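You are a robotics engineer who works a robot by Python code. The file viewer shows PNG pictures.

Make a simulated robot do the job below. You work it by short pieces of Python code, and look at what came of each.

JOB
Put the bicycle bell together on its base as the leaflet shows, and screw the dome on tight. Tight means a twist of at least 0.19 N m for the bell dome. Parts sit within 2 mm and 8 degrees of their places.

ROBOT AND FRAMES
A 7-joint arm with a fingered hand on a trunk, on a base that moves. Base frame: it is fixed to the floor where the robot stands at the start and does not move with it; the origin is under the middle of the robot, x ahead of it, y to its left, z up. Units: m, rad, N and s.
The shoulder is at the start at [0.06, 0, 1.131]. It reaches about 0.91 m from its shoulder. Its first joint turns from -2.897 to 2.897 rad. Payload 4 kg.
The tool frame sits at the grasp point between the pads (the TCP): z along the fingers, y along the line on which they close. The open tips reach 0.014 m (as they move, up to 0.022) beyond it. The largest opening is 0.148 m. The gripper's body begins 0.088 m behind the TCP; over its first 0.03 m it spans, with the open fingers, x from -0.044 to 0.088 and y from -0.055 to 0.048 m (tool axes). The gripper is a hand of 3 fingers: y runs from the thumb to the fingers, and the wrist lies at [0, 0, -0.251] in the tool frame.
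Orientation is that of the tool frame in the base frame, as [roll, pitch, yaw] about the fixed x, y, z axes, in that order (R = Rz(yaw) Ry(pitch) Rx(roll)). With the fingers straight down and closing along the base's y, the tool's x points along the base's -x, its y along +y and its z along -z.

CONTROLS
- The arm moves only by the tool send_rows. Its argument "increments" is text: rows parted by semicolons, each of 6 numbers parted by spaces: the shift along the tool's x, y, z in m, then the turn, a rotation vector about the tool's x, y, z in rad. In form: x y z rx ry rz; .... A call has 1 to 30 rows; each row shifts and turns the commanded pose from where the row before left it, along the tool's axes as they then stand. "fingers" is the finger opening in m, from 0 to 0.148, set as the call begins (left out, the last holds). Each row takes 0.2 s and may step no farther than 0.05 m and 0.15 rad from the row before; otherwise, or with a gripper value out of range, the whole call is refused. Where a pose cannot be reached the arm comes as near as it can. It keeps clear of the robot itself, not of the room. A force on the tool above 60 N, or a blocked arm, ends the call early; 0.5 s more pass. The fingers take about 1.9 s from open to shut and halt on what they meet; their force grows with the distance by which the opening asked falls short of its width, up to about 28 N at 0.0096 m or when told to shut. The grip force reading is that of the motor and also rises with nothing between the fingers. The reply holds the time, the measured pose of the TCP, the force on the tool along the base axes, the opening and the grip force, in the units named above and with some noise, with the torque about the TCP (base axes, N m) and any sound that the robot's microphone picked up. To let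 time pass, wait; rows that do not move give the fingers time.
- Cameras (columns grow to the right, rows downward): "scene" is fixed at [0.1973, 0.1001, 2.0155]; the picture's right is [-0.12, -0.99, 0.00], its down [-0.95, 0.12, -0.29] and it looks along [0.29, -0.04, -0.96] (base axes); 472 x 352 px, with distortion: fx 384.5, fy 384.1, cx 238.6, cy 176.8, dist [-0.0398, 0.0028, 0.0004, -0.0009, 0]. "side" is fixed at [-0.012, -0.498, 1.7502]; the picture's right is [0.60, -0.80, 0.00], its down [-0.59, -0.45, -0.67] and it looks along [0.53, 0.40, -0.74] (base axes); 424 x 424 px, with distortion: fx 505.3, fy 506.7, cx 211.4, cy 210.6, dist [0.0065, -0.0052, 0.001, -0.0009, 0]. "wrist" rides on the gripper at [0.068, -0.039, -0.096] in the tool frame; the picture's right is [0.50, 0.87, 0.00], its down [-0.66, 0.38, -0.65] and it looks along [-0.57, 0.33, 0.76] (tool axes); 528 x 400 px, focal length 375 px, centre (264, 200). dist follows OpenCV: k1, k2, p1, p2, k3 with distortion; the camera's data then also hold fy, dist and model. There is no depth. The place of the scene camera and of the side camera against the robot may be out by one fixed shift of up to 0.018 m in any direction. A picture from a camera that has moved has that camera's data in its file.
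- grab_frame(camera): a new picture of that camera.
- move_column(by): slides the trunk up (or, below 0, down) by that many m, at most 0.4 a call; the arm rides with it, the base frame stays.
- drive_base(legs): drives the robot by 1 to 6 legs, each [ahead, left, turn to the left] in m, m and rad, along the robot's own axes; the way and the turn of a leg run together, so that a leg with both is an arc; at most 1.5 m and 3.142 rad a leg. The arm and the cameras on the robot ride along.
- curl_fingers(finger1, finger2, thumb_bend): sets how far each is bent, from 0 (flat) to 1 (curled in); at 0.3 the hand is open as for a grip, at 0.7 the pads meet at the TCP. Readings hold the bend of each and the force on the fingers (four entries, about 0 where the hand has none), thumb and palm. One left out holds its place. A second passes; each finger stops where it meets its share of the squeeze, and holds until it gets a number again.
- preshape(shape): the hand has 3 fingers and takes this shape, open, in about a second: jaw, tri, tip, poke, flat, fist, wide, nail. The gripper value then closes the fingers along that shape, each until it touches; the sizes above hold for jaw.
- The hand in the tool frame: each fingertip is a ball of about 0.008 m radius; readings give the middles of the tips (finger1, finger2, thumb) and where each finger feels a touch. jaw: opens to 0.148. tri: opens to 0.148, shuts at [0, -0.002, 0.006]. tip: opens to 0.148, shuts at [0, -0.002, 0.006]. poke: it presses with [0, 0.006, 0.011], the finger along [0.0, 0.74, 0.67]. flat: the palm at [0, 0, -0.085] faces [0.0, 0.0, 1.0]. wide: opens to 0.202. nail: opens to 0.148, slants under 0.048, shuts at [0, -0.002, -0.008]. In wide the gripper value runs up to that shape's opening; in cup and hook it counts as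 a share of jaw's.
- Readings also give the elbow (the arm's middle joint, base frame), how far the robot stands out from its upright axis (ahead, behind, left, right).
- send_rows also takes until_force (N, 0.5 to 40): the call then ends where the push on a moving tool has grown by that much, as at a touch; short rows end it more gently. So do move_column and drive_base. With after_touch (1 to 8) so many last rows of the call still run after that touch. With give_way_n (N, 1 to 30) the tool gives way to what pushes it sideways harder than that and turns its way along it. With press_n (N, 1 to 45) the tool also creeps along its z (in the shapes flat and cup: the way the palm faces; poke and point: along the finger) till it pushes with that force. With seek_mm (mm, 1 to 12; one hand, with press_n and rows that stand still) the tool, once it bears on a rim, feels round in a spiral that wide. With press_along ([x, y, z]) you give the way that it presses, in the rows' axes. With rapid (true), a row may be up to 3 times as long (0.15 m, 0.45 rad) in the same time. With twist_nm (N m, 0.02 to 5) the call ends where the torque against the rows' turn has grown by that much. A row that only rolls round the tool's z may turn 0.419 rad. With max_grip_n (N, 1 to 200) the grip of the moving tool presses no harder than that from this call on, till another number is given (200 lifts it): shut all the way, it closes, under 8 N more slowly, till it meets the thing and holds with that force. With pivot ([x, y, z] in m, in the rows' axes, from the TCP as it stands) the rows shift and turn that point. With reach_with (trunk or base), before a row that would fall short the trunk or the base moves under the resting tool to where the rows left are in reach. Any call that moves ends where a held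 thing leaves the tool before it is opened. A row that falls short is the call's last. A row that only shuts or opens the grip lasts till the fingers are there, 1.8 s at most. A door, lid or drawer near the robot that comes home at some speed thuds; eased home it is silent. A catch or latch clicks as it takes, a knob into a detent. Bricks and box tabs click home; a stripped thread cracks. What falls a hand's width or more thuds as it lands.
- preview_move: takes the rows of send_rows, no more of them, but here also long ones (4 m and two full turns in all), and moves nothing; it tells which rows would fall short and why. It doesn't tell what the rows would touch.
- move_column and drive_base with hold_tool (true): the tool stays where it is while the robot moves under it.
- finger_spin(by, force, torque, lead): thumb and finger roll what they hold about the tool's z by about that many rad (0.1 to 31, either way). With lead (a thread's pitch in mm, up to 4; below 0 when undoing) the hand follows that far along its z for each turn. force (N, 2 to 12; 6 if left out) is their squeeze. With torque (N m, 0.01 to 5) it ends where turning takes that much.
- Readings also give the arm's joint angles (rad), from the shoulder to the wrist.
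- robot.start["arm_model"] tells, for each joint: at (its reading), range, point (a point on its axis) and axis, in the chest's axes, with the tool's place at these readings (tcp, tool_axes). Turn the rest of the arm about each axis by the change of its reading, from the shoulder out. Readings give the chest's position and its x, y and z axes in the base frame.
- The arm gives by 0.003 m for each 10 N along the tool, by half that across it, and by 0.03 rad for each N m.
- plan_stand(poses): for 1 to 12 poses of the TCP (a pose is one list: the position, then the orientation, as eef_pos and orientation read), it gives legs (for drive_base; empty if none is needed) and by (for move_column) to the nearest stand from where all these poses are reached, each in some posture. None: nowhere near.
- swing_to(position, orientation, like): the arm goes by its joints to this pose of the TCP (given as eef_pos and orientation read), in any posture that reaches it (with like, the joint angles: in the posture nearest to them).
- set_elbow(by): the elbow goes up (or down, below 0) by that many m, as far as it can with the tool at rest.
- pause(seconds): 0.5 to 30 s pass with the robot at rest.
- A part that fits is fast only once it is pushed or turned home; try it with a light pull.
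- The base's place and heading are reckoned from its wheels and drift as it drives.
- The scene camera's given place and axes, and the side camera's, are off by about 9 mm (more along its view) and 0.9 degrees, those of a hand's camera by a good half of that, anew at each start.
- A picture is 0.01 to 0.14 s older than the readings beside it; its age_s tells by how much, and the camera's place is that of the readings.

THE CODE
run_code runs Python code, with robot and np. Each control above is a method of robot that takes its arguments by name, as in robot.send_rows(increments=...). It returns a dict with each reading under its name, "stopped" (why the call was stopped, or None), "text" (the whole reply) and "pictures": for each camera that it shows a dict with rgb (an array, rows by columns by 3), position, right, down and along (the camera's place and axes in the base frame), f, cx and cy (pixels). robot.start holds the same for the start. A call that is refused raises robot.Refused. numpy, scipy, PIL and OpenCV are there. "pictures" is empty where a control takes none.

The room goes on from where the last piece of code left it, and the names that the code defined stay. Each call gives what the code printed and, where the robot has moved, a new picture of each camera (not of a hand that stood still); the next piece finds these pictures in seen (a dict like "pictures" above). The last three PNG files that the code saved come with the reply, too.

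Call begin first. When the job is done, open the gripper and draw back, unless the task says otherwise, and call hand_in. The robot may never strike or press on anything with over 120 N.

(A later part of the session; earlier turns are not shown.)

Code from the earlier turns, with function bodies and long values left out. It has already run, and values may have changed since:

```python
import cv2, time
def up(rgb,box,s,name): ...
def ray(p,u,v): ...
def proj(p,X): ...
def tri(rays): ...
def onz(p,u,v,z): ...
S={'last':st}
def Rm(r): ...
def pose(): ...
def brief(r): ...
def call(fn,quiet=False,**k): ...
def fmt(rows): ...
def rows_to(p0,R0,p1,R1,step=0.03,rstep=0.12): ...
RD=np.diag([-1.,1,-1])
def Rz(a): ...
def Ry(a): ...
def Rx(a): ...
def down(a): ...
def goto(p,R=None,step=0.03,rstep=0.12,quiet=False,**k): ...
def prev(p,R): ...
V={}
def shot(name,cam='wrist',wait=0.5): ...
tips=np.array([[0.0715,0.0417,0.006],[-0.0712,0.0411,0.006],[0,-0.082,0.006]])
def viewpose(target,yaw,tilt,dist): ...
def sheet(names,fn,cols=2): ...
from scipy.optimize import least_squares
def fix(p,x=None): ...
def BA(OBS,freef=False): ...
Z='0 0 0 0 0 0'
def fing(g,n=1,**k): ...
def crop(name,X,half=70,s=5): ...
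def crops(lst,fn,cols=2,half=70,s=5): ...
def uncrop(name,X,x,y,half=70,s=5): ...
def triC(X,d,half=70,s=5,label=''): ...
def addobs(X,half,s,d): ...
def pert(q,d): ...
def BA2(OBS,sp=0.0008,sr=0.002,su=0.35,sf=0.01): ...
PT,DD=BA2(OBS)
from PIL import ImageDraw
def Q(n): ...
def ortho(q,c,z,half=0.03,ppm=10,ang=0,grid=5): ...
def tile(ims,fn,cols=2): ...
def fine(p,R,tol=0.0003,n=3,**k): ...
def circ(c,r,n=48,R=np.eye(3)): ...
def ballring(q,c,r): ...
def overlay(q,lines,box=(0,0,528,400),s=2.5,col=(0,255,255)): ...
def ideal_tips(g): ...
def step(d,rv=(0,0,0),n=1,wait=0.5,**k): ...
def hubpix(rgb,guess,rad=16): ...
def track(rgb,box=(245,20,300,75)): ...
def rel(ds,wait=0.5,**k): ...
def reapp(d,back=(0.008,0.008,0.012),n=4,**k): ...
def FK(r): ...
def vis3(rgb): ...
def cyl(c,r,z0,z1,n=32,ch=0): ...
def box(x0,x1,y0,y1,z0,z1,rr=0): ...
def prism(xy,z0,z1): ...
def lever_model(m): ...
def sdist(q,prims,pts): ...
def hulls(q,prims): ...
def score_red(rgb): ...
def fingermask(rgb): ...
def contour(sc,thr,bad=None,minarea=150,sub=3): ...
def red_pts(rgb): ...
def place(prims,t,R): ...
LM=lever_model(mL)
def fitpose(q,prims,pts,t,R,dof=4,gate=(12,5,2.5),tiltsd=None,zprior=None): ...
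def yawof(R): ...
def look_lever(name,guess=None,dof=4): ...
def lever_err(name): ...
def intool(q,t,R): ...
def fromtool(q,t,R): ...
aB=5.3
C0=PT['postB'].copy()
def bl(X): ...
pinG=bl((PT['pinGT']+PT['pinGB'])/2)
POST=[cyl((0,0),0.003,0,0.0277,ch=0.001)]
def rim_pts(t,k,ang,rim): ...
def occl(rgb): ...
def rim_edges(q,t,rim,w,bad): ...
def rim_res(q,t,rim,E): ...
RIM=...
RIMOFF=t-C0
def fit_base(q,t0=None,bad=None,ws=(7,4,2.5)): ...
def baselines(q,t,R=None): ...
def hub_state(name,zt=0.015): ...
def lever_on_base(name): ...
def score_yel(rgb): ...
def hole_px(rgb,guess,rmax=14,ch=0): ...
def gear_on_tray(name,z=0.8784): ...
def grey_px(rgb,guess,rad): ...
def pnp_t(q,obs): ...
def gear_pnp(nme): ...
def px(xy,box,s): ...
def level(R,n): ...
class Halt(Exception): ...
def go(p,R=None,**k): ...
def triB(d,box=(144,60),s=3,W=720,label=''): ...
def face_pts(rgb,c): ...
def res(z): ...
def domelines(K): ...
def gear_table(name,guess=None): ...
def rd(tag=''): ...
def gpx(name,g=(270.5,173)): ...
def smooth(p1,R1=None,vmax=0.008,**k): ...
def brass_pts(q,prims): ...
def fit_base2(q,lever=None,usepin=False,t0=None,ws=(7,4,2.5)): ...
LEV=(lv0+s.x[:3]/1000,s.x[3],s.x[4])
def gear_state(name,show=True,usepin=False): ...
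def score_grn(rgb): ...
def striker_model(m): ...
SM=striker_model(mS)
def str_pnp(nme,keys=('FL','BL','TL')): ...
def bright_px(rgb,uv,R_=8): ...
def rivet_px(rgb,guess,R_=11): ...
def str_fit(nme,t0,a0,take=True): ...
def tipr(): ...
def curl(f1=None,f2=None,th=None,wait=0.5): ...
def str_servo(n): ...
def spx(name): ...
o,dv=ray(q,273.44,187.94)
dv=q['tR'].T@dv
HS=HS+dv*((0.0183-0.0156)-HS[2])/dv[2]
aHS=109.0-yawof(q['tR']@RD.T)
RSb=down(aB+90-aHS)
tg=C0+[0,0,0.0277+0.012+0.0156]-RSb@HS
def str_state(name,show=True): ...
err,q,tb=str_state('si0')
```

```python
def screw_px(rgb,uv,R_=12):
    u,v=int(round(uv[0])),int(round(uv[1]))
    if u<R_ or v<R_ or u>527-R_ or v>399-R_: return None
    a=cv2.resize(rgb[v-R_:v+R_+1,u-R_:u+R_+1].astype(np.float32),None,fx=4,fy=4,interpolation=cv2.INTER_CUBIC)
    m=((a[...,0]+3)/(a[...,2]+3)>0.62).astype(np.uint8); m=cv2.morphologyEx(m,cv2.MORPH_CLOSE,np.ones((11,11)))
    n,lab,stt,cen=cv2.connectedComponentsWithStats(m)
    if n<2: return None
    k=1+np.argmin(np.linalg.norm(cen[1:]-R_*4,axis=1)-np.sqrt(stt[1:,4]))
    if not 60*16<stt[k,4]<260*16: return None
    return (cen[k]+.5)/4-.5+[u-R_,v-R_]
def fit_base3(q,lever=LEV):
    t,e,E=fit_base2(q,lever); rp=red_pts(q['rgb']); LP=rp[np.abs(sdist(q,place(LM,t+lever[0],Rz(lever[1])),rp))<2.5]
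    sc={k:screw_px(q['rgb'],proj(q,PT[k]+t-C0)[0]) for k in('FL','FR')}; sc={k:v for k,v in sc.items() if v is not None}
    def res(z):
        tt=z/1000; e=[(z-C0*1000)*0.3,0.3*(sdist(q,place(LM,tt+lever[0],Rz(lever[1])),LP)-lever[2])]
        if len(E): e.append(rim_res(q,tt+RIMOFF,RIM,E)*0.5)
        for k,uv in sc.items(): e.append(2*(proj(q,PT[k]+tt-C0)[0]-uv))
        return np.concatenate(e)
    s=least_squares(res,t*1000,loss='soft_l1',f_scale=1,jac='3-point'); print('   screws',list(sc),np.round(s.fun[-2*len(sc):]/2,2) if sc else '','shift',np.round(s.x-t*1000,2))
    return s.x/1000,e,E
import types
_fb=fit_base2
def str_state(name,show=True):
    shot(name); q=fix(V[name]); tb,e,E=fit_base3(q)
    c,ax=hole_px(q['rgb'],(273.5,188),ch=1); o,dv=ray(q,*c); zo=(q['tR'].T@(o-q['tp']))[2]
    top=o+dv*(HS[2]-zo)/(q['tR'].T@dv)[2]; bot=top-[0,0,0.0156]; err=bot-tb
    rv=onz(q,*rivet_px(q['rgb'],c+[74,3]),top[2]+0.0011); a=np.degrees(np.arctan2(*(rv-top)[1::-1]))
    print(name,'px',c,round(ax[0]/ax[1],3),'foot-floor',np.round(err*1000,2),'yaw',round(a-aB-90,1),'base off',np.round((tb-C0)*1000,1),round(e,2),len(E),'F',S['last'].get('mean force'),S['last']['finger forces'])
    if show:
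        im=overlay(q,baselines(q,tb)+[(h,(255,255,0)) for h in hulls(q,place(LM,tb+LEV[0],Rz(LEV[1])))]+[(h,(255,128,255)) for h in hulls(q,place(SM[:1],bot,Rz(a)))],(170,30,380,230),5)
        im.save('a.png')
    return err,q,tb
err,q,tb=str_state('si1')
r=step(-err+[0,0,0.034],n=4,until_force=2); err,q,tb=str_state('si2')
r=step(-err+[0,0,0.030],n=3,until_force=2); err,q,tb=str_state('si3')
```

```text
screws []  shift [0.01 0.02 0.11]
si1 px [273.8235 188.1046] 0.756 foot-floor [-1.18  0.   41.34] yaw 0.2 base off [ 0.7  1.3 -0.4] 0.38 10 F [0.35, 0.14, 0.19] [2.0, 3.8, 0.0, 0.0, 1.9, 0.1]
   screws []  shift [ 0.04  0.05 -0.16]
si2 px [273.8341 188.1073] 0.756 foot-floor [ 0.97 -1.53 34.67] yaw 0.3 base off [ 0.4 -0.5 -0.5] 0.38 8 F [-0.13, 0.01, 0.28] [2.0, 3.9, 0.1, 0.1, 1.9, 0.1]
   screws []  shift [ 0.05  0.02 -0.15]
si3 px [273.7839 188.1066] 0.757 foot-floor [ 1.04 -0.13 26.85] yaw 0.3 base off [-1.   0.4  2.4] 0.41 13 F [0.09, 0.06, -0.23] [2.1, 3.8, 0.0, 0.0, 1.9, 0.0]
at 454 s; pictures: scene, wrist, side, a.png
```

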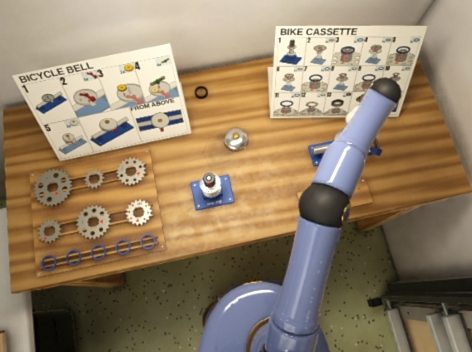

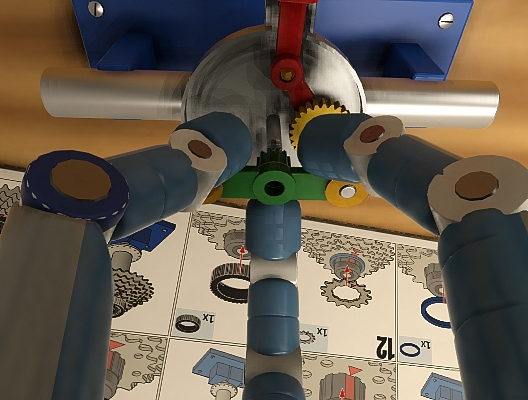

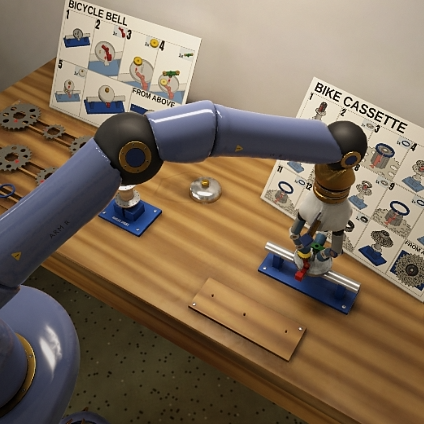

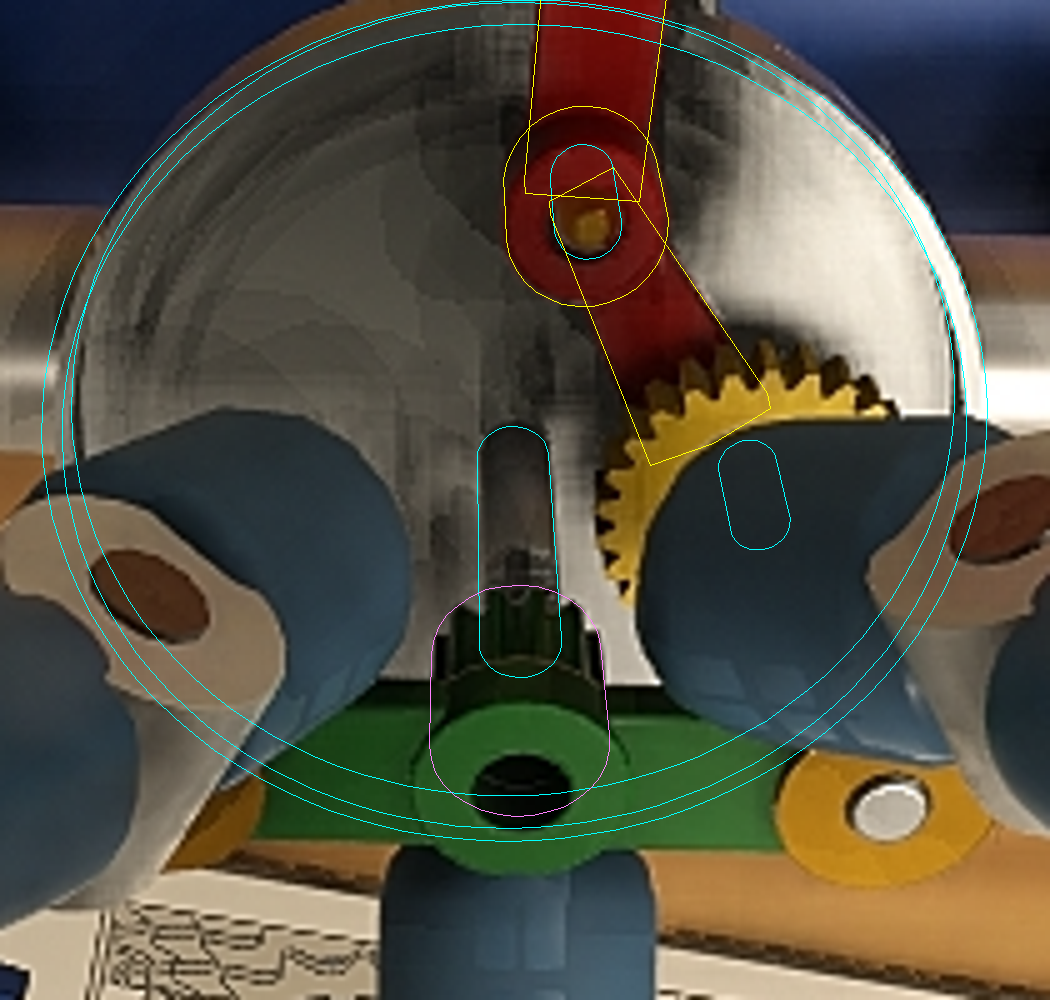

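```python
def screw_px(rgb,uv,R_=14):
    u,v=int(round(uv[0])),int(round(uv[1]))
    if u<6 or v<6 or u>521 or v>393: return None
    pad=np.zeros((460,588,3),np.float32); pad[...]=(20,30,90); pad[30:430,30:558]=rgb
    a=cv2.resize(pad[v+30-R_:v+31+R_,u+30-R_:u+31+R_],None,fx=4,fy=4,interpolation=cv2.INTER_CUBIC)
    m=(((a[...,0]+3)/(a[...,2]+3)>0.62)&(a[...,0]<1.6*a[...,2]+10)&(a[...,0]>35)).astype(np.uint8); m=cv2.morphologyEx(m,cv2.MORPH_CLOSE,np.ones((13,13))); m=cv2.morphologyEx(m,cv2.MORPH_OPEN,np.ones((13,13)))
    n,lab,stt,cen=cv2.connectedComponentsWithStats(m)
    if n<2: return None
    k=1+np.argmin(np.linalg.norm(cen[1:]-R_*4,axis=1)-np.sqrt(stt[1:,4]))
    if not 60*16<stt[k,4]<260*16: return None
    return (cen[k]+.5)/4-.5+[u-R_,v-R_]
ims=[]
for n in ['si1','si2','si3']:
    q=fix(V[n]); tb,e,E=fit_base3(q); top=q['tp']+q['tR']@HS; print(n,np.round((top-[0,0,0.0156]-tb)*1000,2),np.round((tb-C0)*1000,1))
    for k in('FR','FL'):
        uv=proj(q,PT[k]+tb-C0)[0]; print('   ',k,uv,screw_px(q['rgb'],uv))
q=fix(V['si3'])
overlay(q,baselines(q,tb)+[circ(PT[k]+tb-C0,0.0036) for k in('FR','FL')],(60,0,480,200),3.3).save('a.png')
```

```text
screws ['FR'] [0.03 0.15] shift [-0.18 -0.02  0.37]
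si1 [-1.05 -0.09 41.08] [ 0.5  1.2 -0.1]
    FR [102.4385   5.3666] None
    FL [435.0792  16.8474] None
   screws []  shift [ 0.04  0.05 -0.16]
si2 [ 0.91 -1.67 34.67] [ 0.4 -0.5 -0.5]
    FR [101.4272   4.6682] None
    FL [444.4135  16.9576] None
   screws ['FR'] [-1.28 -0.01] shift [ 0.55  0.17 -1.32]
si3 [ 0.48 -0.39 28.02] [-0.5  0.5  1.3]
    FR [93.8461  8.4627] [95.1237  8.4775]
    FL [445.9967  20.9874] None
at 454 s; pictures: a.png
```

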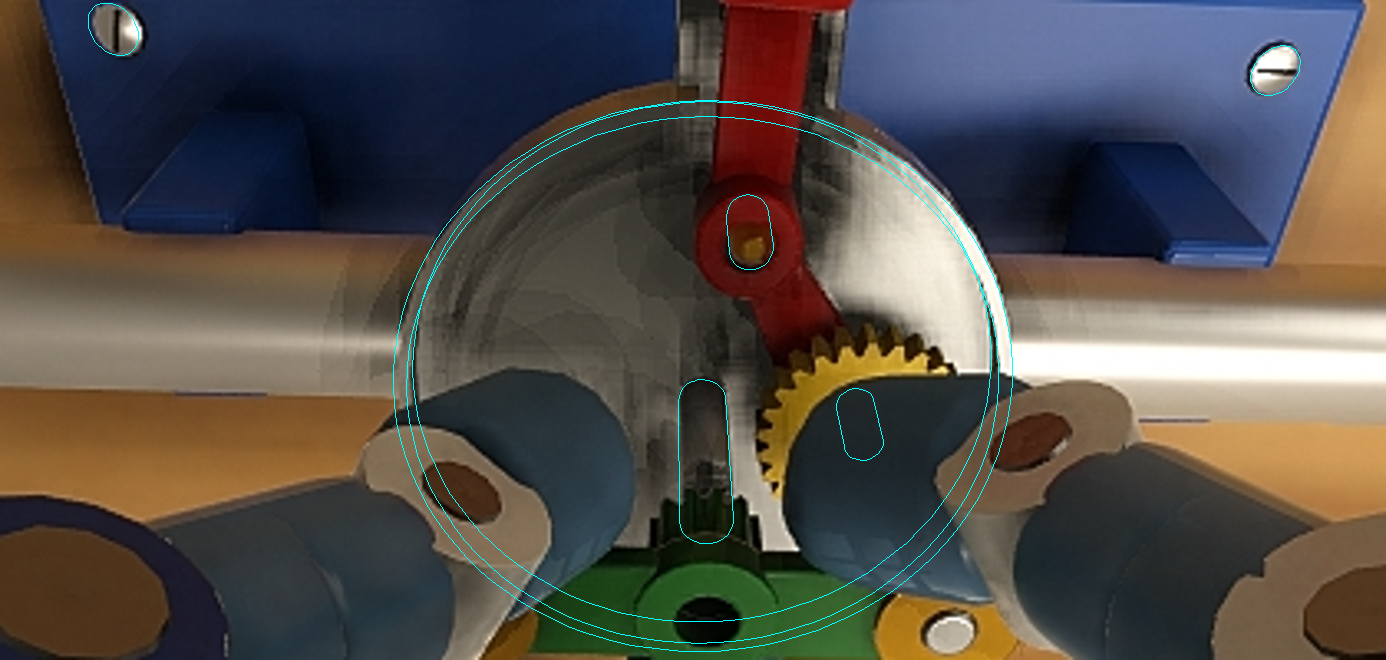

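```python
r=step([-0.0002,0.0004,-0.004],n=5,until_force=1.5); print(r['stopped']); rd()
err,q,tb=str_state('si4')
```

```text
None
 [0.594, -0.2954, 0.9741] F [0.11, 0.21, 0.2] gap 0.0151 grip 4.5 [2.0, 3.8, 0.0, 0.1, 1.8, 0.0] 
   tips [[0.0144, 0.0104, 0.0063], [-0.0154, 0.0098, 0.0071], [0.0003, -0.017, 0.007]] touch [[0.0086, 0.0126, 0.0056], [-0.0097, 0.0056, 0.007], [-0.0062, -0.0131, 0.0071]] None
   screws ['FR'] [-0.06  0.37] shift [-0.05 -0.    0.05]
si4 px [273.9232 188.1038] 0.745 foot-floor [ 0.14  0.83 25.04] yaw 0.2 base off [-2.6 -0.7  1.3] 0.38 6 F [-0.12, 0.2, 0.22] [2.0, 3.8, 0.0, 0.0, 1.9, 0.0]
at 456 s; pictures: scene, wrist, side, a.png
```

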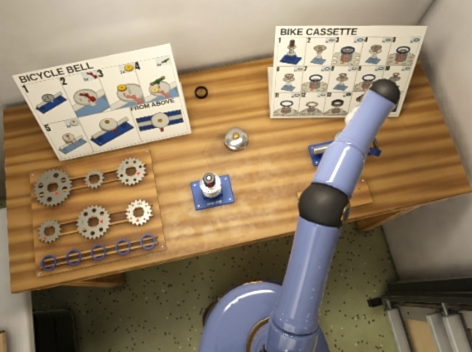

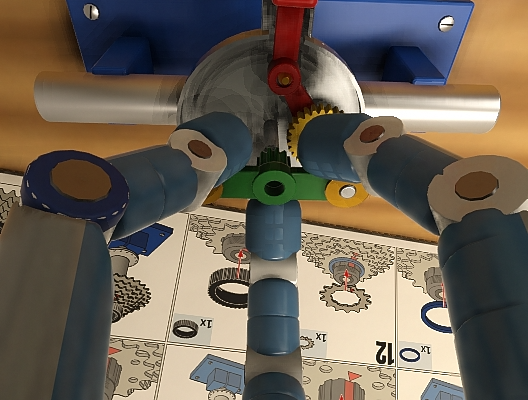

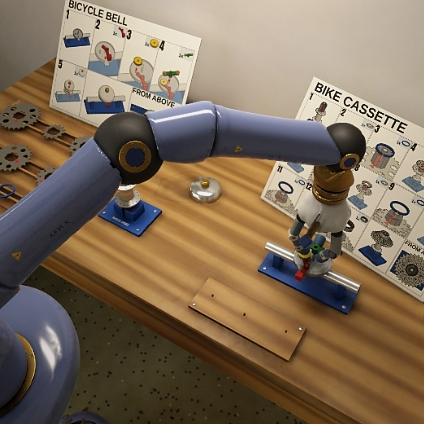

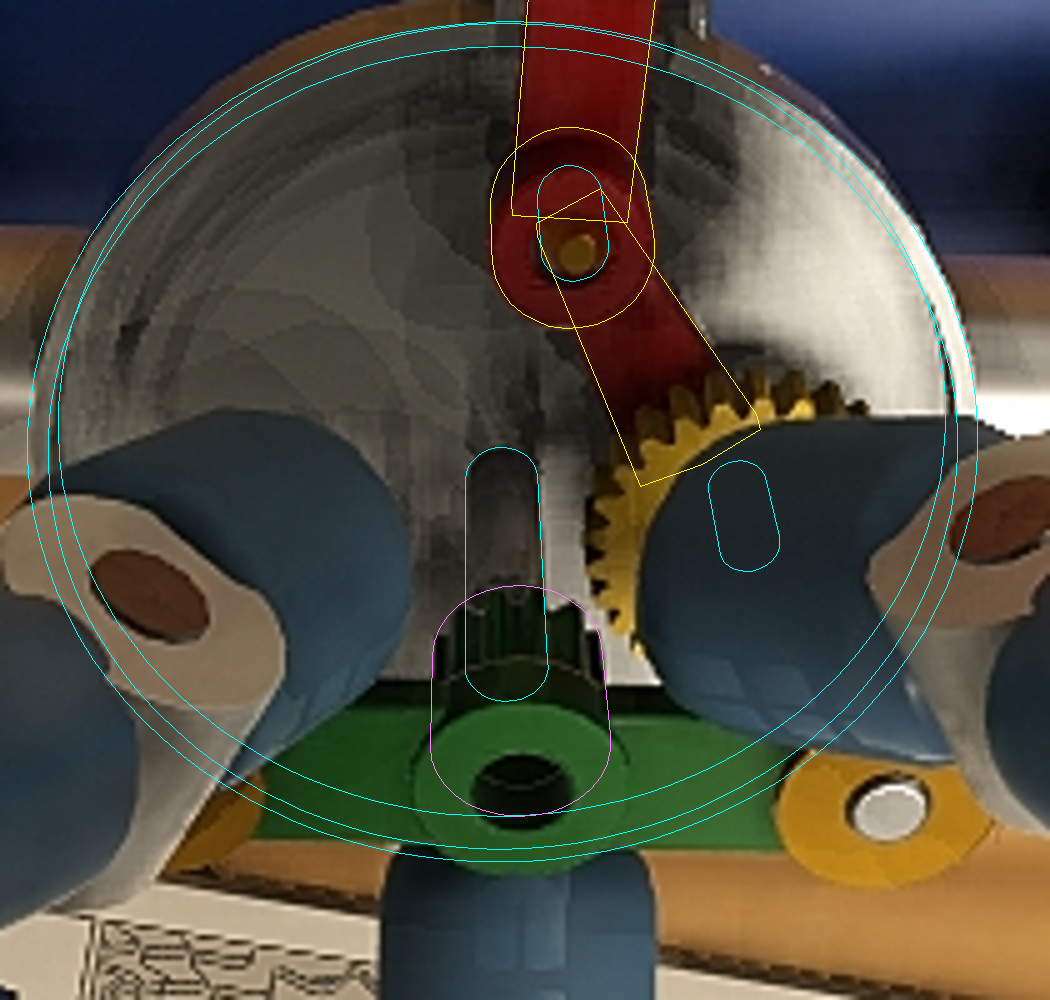

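```python
r=step([0,-0.0007,-0.006],n=6,until_force=2); print(r['stopped'])
err,q,tb=str_state('si5')
if not r['stopped']:
    r=step([-err[0]*.7,-err[1]*.7,-0.006],n=6,until_force=2); print(r['stopped'])
    err,q,tb=str_state('si6')
if not r['stopped']:
    r=step([-err[0]*.7,-err[1]*.7,0.0078-err[2]],n=6,until_force=1.5); print(r['stopped'])
    err,q,tb=str_state('si7')
rd()
```

```text
None
   screws ['FR'] [0.01 0.18] shift [-0.09 -0.01  0.13]
si5 px [273.8959 188.097 ] 0.734 foot-floor [ 0.79  0.31 19.82] yaw 0.3 base off [ 0.1 -0.   0.1] 0.39 6 F [-0.64, -0.3, 0.21] [2.2, 3.8, 0.1, 0.0, 2.0, 0.0]
None
   screws ['FR'] [0.07 0.21] shift [-0.07 -0.02  0.11]
si6 px [273.6851 188.6642] 0.724 foot-floor [-0.39  0.11 13.34] yaw -0.2 base off [-0.3  0.1 -0.3] 0.39 54 F [0.14, -0.13, -0.18] [1.9, 3.8, 0.0, 0.0, 1.8, 0.0]
stopped in row 4: the force on the tool changed by as much as was asked; the commanded pose now lies on the row's line, as far along as the tool got
   screws ['FR'] [-0.01 -0.32] shift [ 0.13  0.02 -0.12]
si7 px [270.1698 188.5263] 0.813 foot-floor [-0.37 -0.7  11.88] yaw 3.1 base off [-0.7 -0.4 -0.8] 0.41 74 F [1.74, 0.56, -0.02] [0.1, 1.9, 0.0, 0.0, 0.2, 0.0]
 [0.5945, -0.2959, 0.961] F [1.74, 0.56, -0.02] gap 0.0148 grip 0.9 [0.1, 1.9, 0.0, 0.0, 0.2, 0.0] 
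   tips [[0.0149, 0.0079, 0.0068], [-0.0157, 0.0099, 0.0073], [-0.0002, -0.0182, 0.0065]] touch [None, [-0.0108, 0.0059, 0.0071], None] None
at 464 s; pictures: scene, wrist, side, a.png
```

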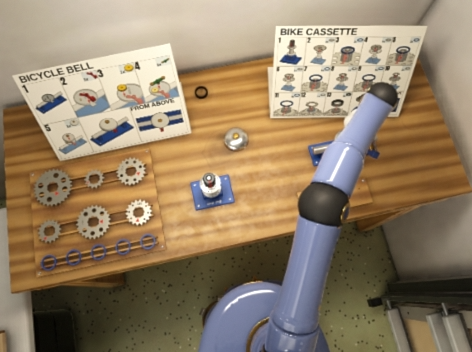

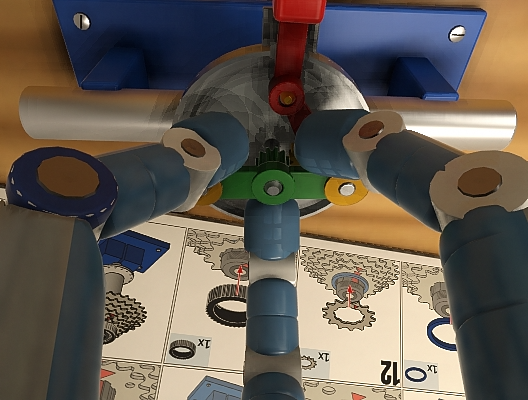

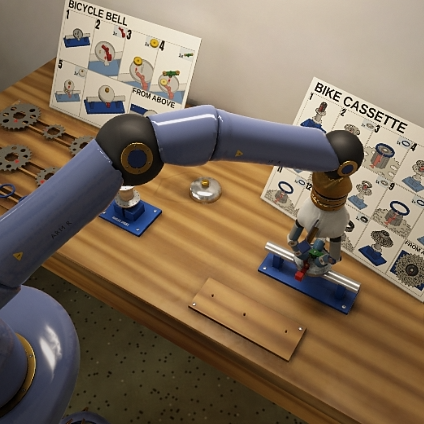

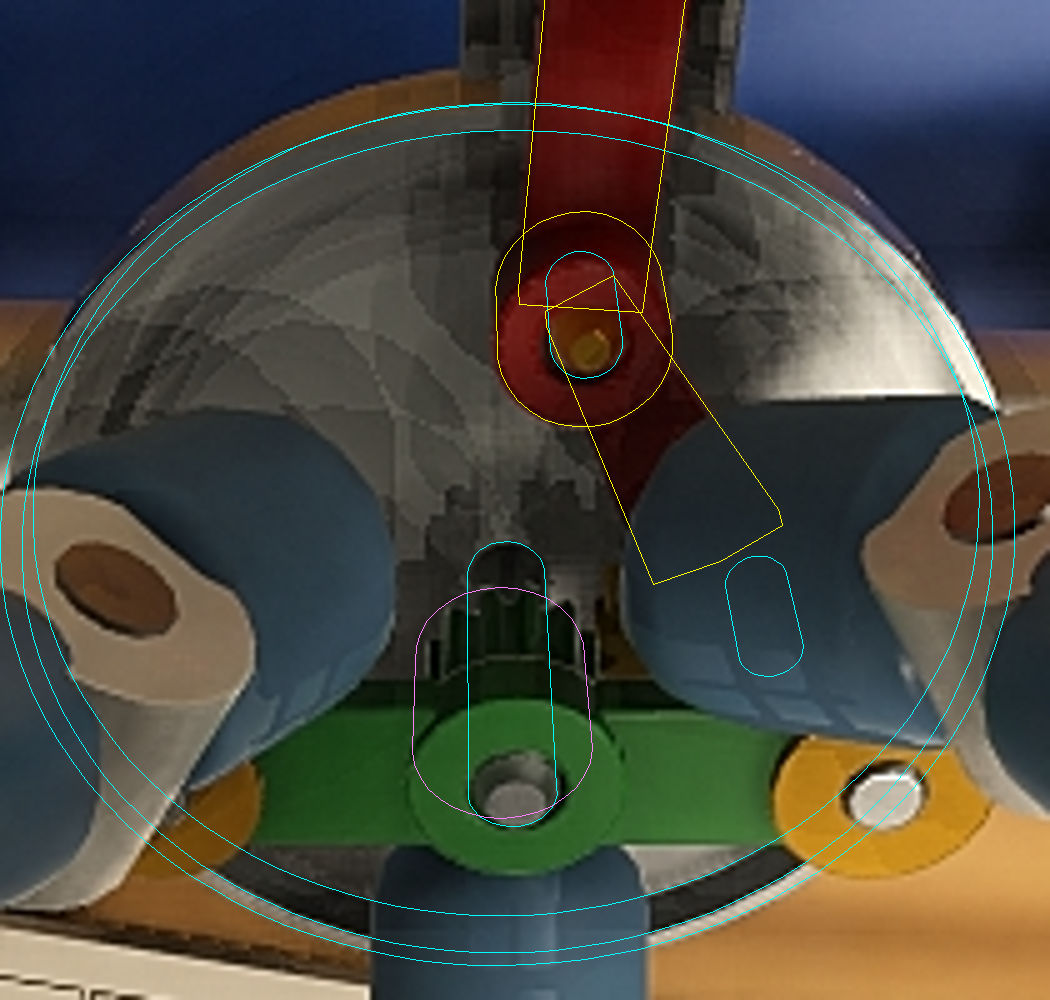

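```python
r=step([0.0007,0.0001,-0.0005],n=1); rd()
r=step([0,0,-0.0035],n=4,until_force=2); print(r['stopped']); rd()
err,q,tb=str_state('si8')
```

```text
[0.5945, -0.2967, 0.9592] F [0.74, 0.55, 0.34] gap 0.0141 grip 0.8 [0.4, 1.6, 0.1, 0.0, 0.8, 0.0] 
   tips [[0.0149, 0.0079, 0.0068], [-0.0157, 0.0099, 0.0073], [-0.0003, -0.017, 0.0058]] touch [[0.0088, 0.0117, 0.0058], [-0.009, 0.0071, 0.0071], [-0.0057, -0.0126, 0.0056]] None
None
 [0.5953, -0.2963, 0.9556] F [0.24, 0.69, 0.23] gap 0.0153 grip 1.7 [0.8, 1.6, 0.0, 0.0, 1.0, 0.0] 
   tips [[0.0152, 0.0082, 0.0075], [-0.0157, 0.0099, 0.0073], [0.0002, -0.0175, 0.005]] touch [[0.0093, 0.0131, 0.0072], [-0.0098, 0.0072, 0.0074], [-0.006, -0.0145, 0.0046]] None
   screws ['FR'] [ 0.14 -0.39] shift [ 0.14  0.02 -0.14]
si8 px [269.8417 187.3963] 0.598 foot-floor [-0.25 -1.33  8.31] yaw 2.8 base off [-0.8 -0.   1.9] 0.46 105 F [0.09, -0.23, -0.12] [0.6, 1.6, 0.0, 0.0, 0.9, 0.0]
at 467 s; pictures: scene, wrist, side, a.png
```

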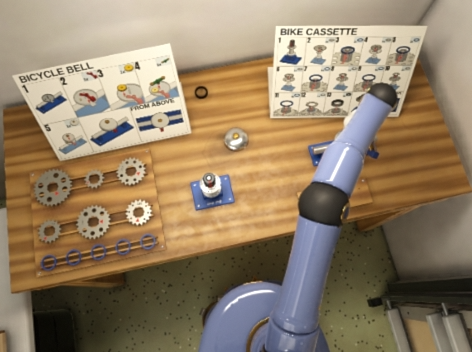

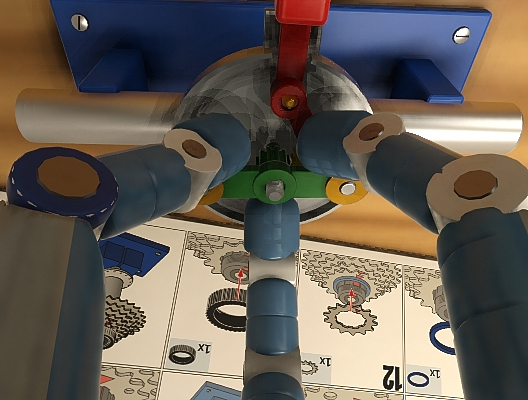

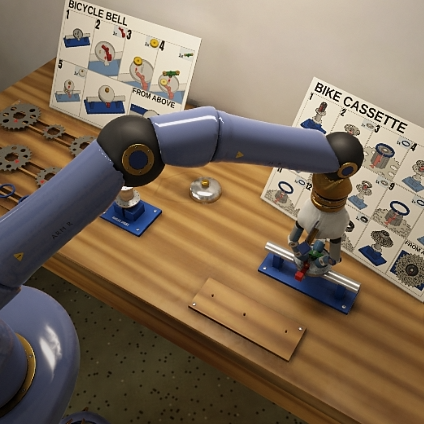

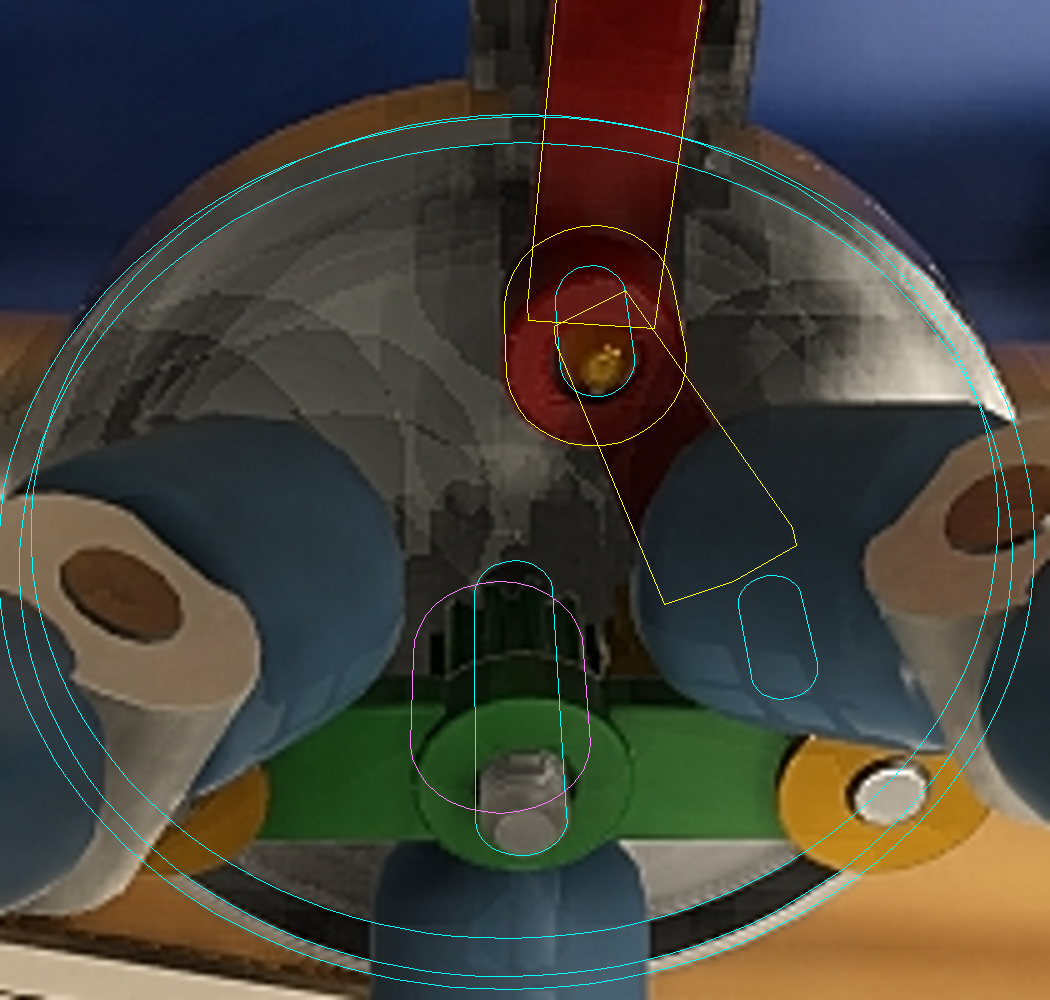

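```python
r=step([0,0,-0.001],n=2,until_force=1.5); print(r['stopped'])
curl(0.61,0.61,0.61); shot('si9')
r=step([0,0,0.03],n=8,until_force=3); brief(r)
call('preshape',quiet=True,shape='tip') if False else None
r=step([0,0,0.02],n=3); shot('si10')
tile([overlay(fix(V[n]),[],(170,40,380,240),3.3) for n in ['si9','si10']],'a.png',2)
```

```text
None
curl {'finger1': 0.61, 'finger2': 0.61, 'thumb_bend': 0.61} [0.61, 0.61, 0.61] (array([25. , 24. , 24.5]), array([6.5, 5.4, 5.8])) [0.0, 0.1, 0.0, 0.0, 0.0, 0.1] None [0.32, -0.07, -0.15] None
t 472.2 pos [ 0.5946 -0.2972  0.9846] ori [3.142 0.    2.738] F [-0.9, 0.8, -0.4] T [-0.03, 0.01, -0.03] gap 0.0271 grip 0.1 stop None
at 475 s; pictures: scene, wrist, side, a.png
```

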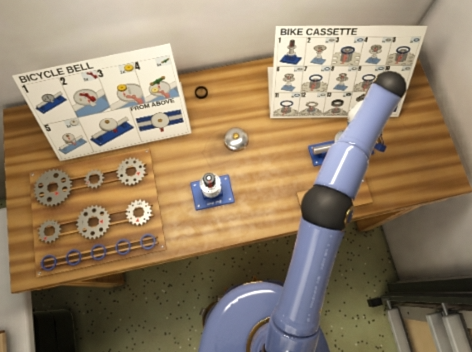

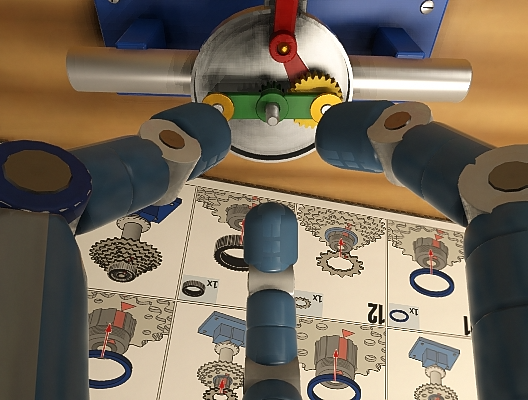

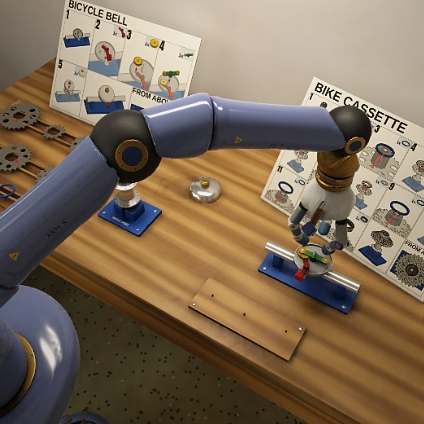

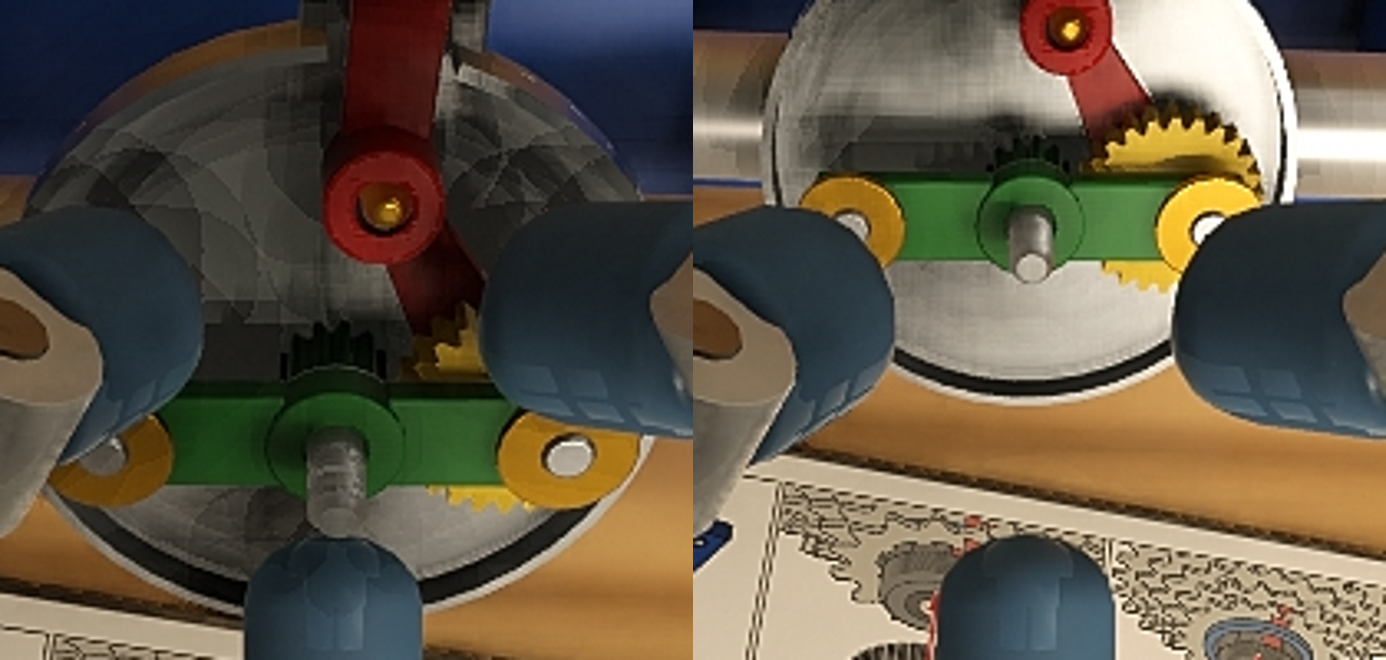

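```python
call('preshape',quiet=True,shape='tip'); fing(0.10,2)
for nm,(y,t,d) in {'sc1':(-30,-20,0.20),'sc2':(-115,22,0.215)}.items():
    tp,R=viewpose(C0+[-0.005,0,0.01],y,t,d); tt=tp+(tips*[0.72,0.72,1])@R.T; print(tp,tt[:,2].min())
    go(pose()[0]*[1,1,0]+[0,0,1.02],quiet=True); go(tp*[1,1,0]+[0,0,1.02],R,quiet=True); go(tp,R); shot(nm)
ims=[]
for nm in ['sc1','sc2']:
    q=fix(V[nm]); tb,e,E=fit_base2(q,LEV); pin=tb+Rz(aB)@[pinG[0],pinG[1],0]; print(e,len(E),tb-C0)
    qq,t,a=str_fit(nm,tb+[0,0,0.0005],aB+90,False); print('striker-floor',np.round((t-tb)*1000,1),a-aB-90)
    lever_on_base(nm)
    ims.append(overlay(q,[(h,(255,128,255)) for h in hulls(q,place(SM+POST,tb+[0,0,0.0005],Rz(a)))]+[circ(pin+[0,0,0.0098],0.0132)],(140,115,400,285),5))
tile(ims,'a.png',1)
```

```text
[ 0.5257 -0.295   0.9757] 0.9599536076305535
t 479.6 pos [ 0.5254 -0.2945  0.9772] ori [2.963 0.299 2.592] F [0.8, 0.3, 0.2] T [0.02, 0.04, 0.01] gap 0.1 grip 0.1 stop None
[ 0.5911 -0.263   1.0265] 0.9987773231942371
t 485.0 pos [ 0.592  -0.2644  1.0267] ori [-2.94  -0.33   1.098] F [0.5, 0.4, 0.2] T [0.01, 0.04, -0.02] gap 0.1 grip 0.1 stop None
0.643737012493063 94 [ 0.     -0.0001  0.0006]
sc1 px [313.7 205.8 222.1 210.7 260.8 193.8] foot-tcp [ 72.23  -1.45 -48.3 ] yaw 97.6 [-1.97 -4.63 -2.35 -3.8   4.33  8.47] [0.14, 0.35, 0.0]
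striker-floor [-2.2 -1.  -1.1] 2.3398100145918903
sc1 lever-pin [-1.6  -0.18  2.44] yaw -2.0 0.9405352554678991 0.6596156528302644
0.3298306660123945 319 [ 0.0017  0.0008 -0.0006]
sc2 px [277.1 151.1 278.5 236.1 267.2 199. ] foot-tcp [  6.23 -30.54 -95.55] yaw 96.6 [-3.36  1.37 -3.63  1.56  7.02 -2.95] [0.14, 0.35, 0.0]
striker-floor [-1.4 -0.5  0.8] 1.256392786667348
sc2 lever-pin [ 0.18 -0.54 -0.  ] yaw -2.2 0.3983699245209215 0.28713443450083376
at 485 s; pictures: scene, wrist, side, a.png
```

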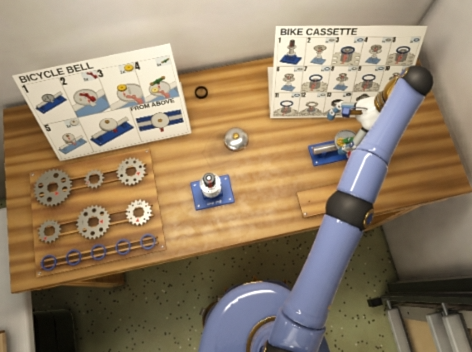

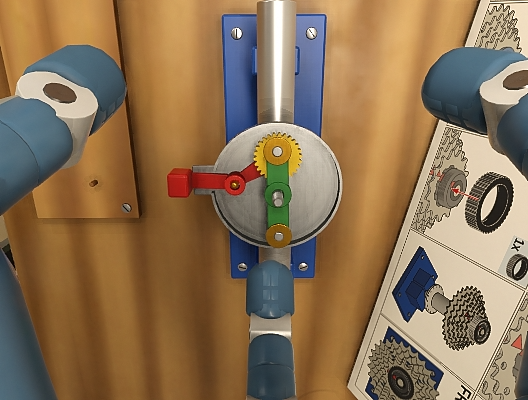

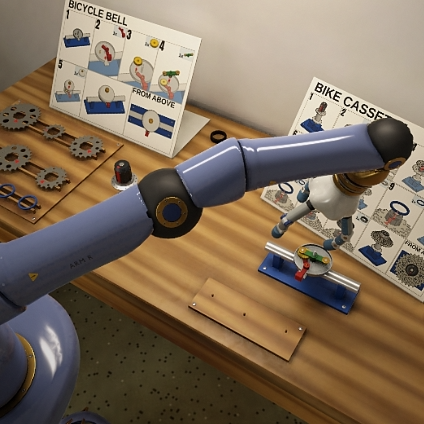

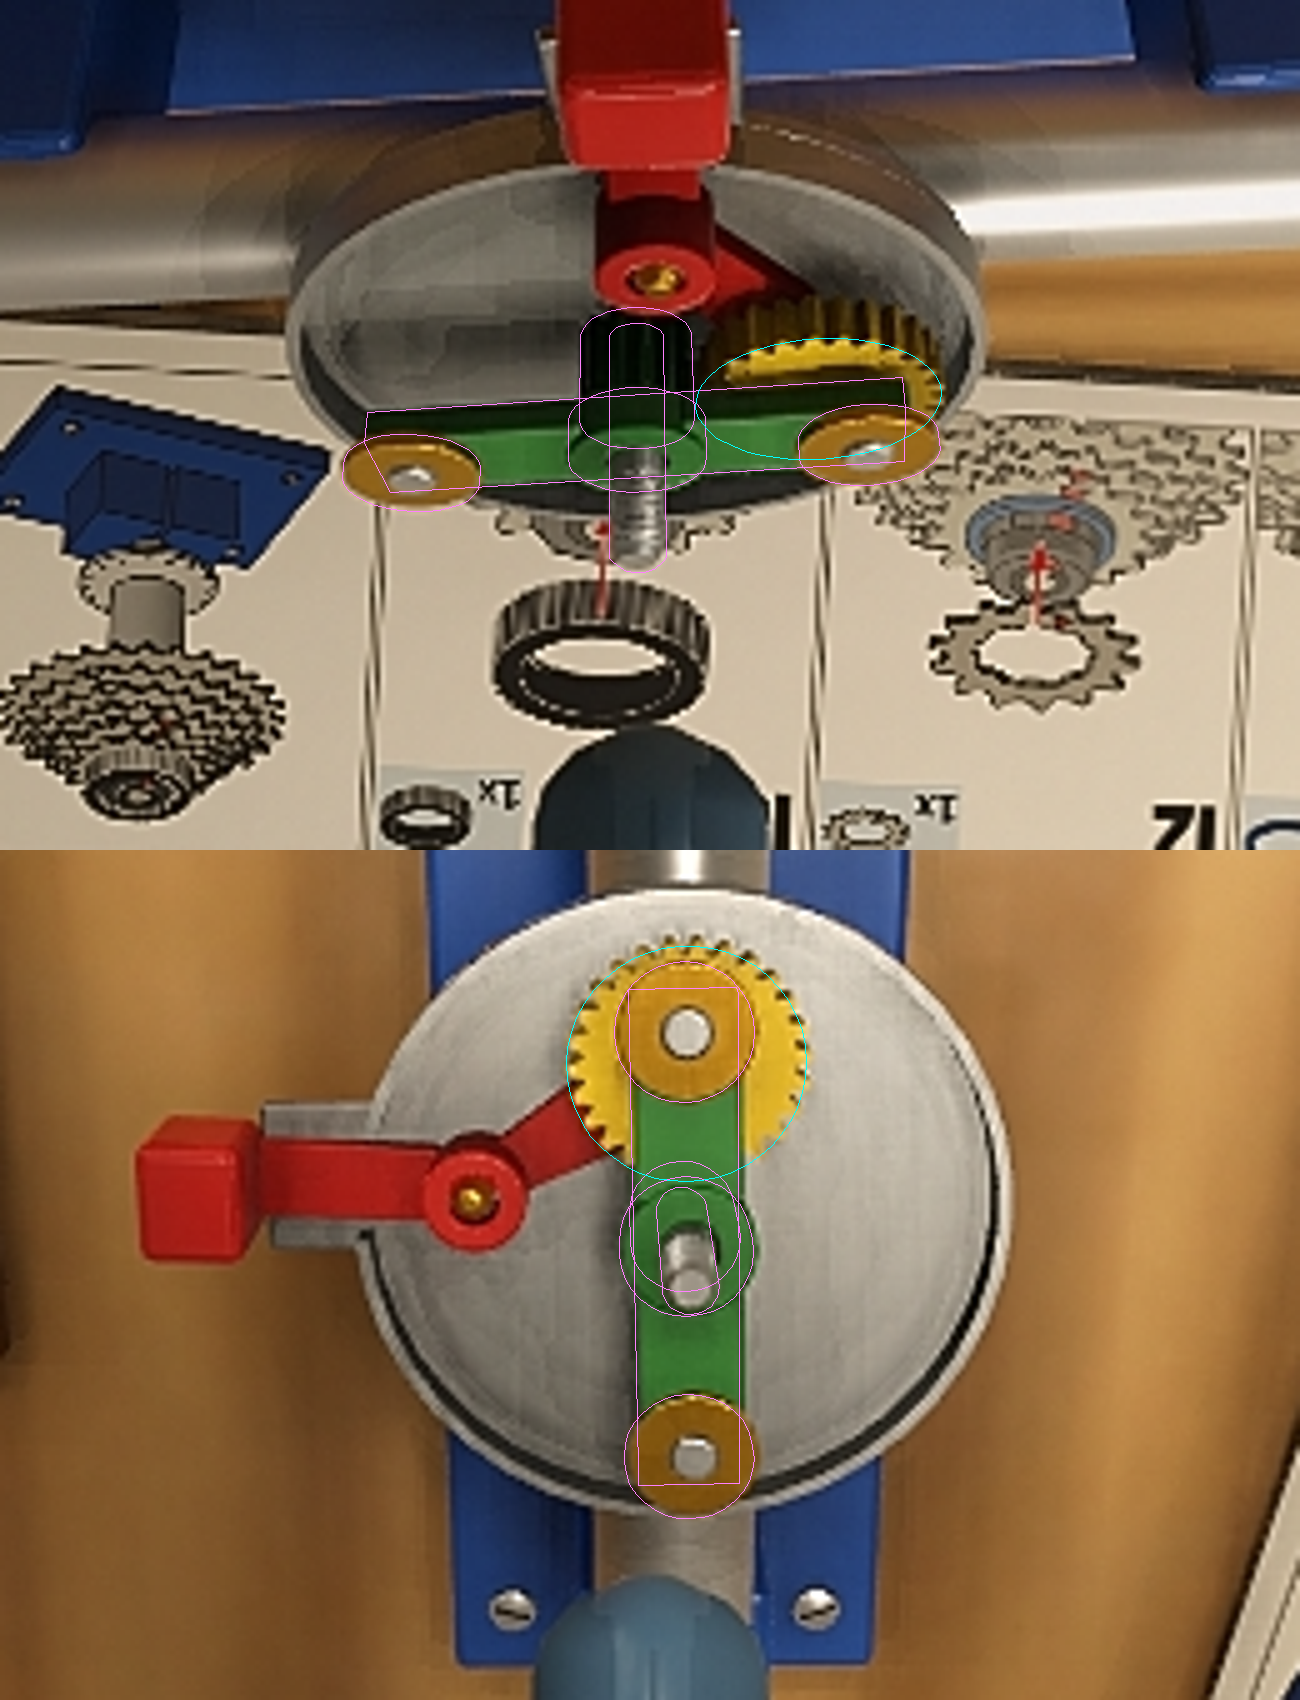

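```python
KT2=np.array([0.6725,0.0305,0.896])
go([0.56,-0.2,1.03],down(-70)); go([0.64,0.0,0.98],RSb,fingers=0.04); go(KT2+[0,0,0.05],RSb); go(KT2+[0,0,0.02],RSb,step=0.01)
shot('k0'); q=fix(V['k0']); print(S['last']['joint angles'],q['tp'],S['last']['eef_pos'])
overlay(q,domelines(KT2),(130,0,410,270),4).save('a.png')
```

```text
t 487.5 pos [ 0.5597 -0.1989  1.0312] ori [3.139 0.003 1.92 ] F [0.5, -0.3, -0.6] T [-0.05, 0.02, 0.02] gap 0.1 grip 0.1 stop None
t 489.5 pos [ 0.6394 -0.0013  0.9794] ori [-3.139 -0.008  2.739] F [0.2, -0.1, -0.3] T [0.01, 0.01, -0.01] gap 0.0391 grip 0.0 stop None
t 490.3 pos [0.6735 0.0307 0.9454] ori [-3.139  0.     2.74 ] F [-0.4, 0.2, 0.7] T [0.0, 0.01, 0.03] gap 0.0388 grip 0.1 stop None
t 491.3 pos [0.6732 0.0302 0.9152] ori [-3.141  0.     2.74 ] F [1.0, 0.9, -0.3] T [-0.02, -0.04, 0.01] gap 0.0388 grip 0.1 stop None
[-0.257, 1.061, -0.447, 1.007, 0.426, 1.154, -1.323] [0.6708 0.0307 0.9171] [0.6732, 0.0301, 0.9156]
at 492 s; pictures: scene, wrist, side, a.png
```

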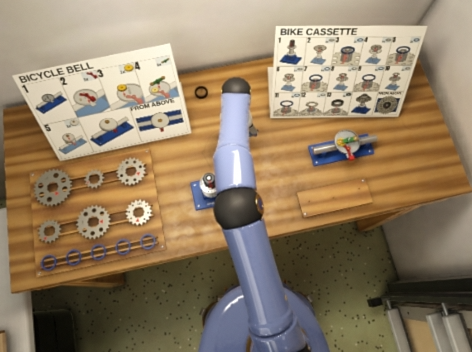

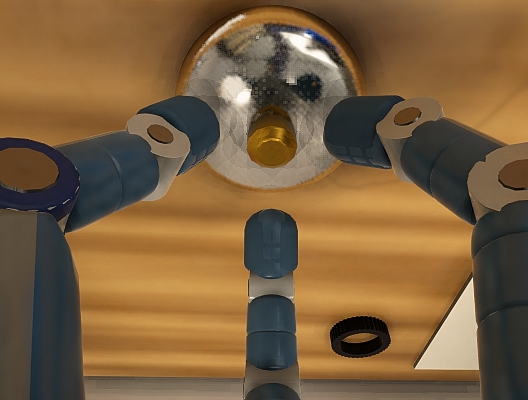

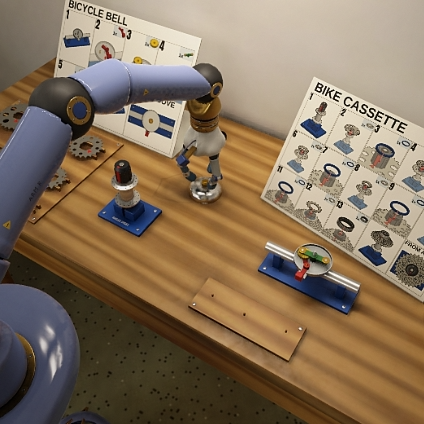

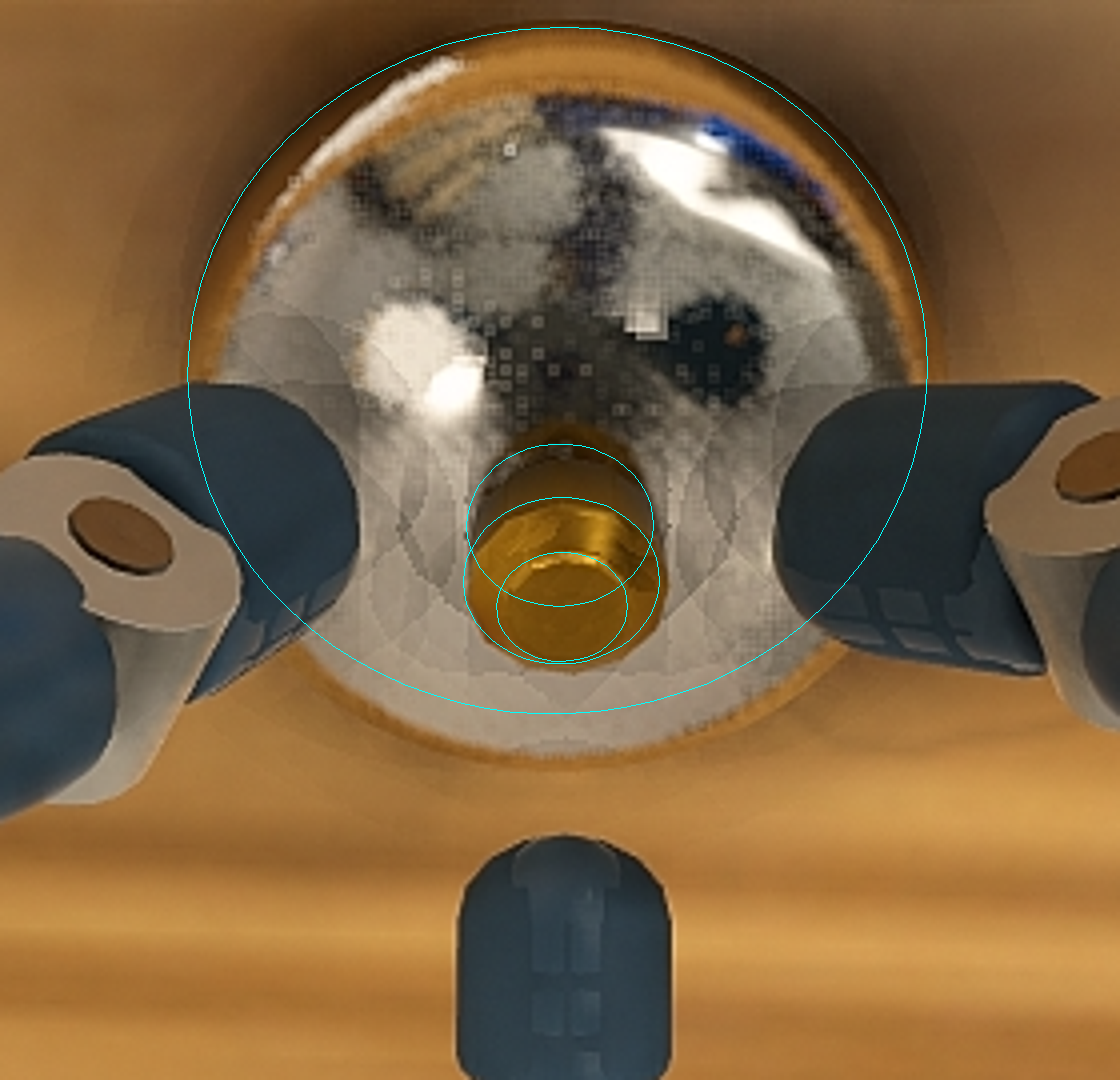

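```python
X=onz(q,*px((568,612),(130,0),4),KT2[2]); d=X-q['tp']; print(d)
step([d[0]*.6,d[1]*.6,-0.012],n=4,fingers=0.026)
r=step([0,0,-0.012],n=12,until_force=2); rd('touch')
shot('k1'); q=fix(V['k1']); Kp=q['tp']+q['tR']@[0,0,0.0012]
overlay(q,domelines(Kp),(150,0,400,230),5).save('a.png')
```

```text
[ 0.0021  0.0005 -0.0211]
touch [0.6731, 0.031, 0.8968] F [-0.61, -0.15, 0.86] gap 0.0262 grip 0.1 [0.5, 0.5, 0.0, 0.0, 0.0, 0.0] 
   tips [[0.0178, 0.0094, 0.0061], [-0.0183, 0.0104, 0.0056], [-0.0004, -0.02, 0.0059]] touch [[0.0172, 0.009, 0.0144], [-0.0179, 0.0066, 0.0145], None] None
at 497 s; pictures: scene, wrist, side, a.png
```

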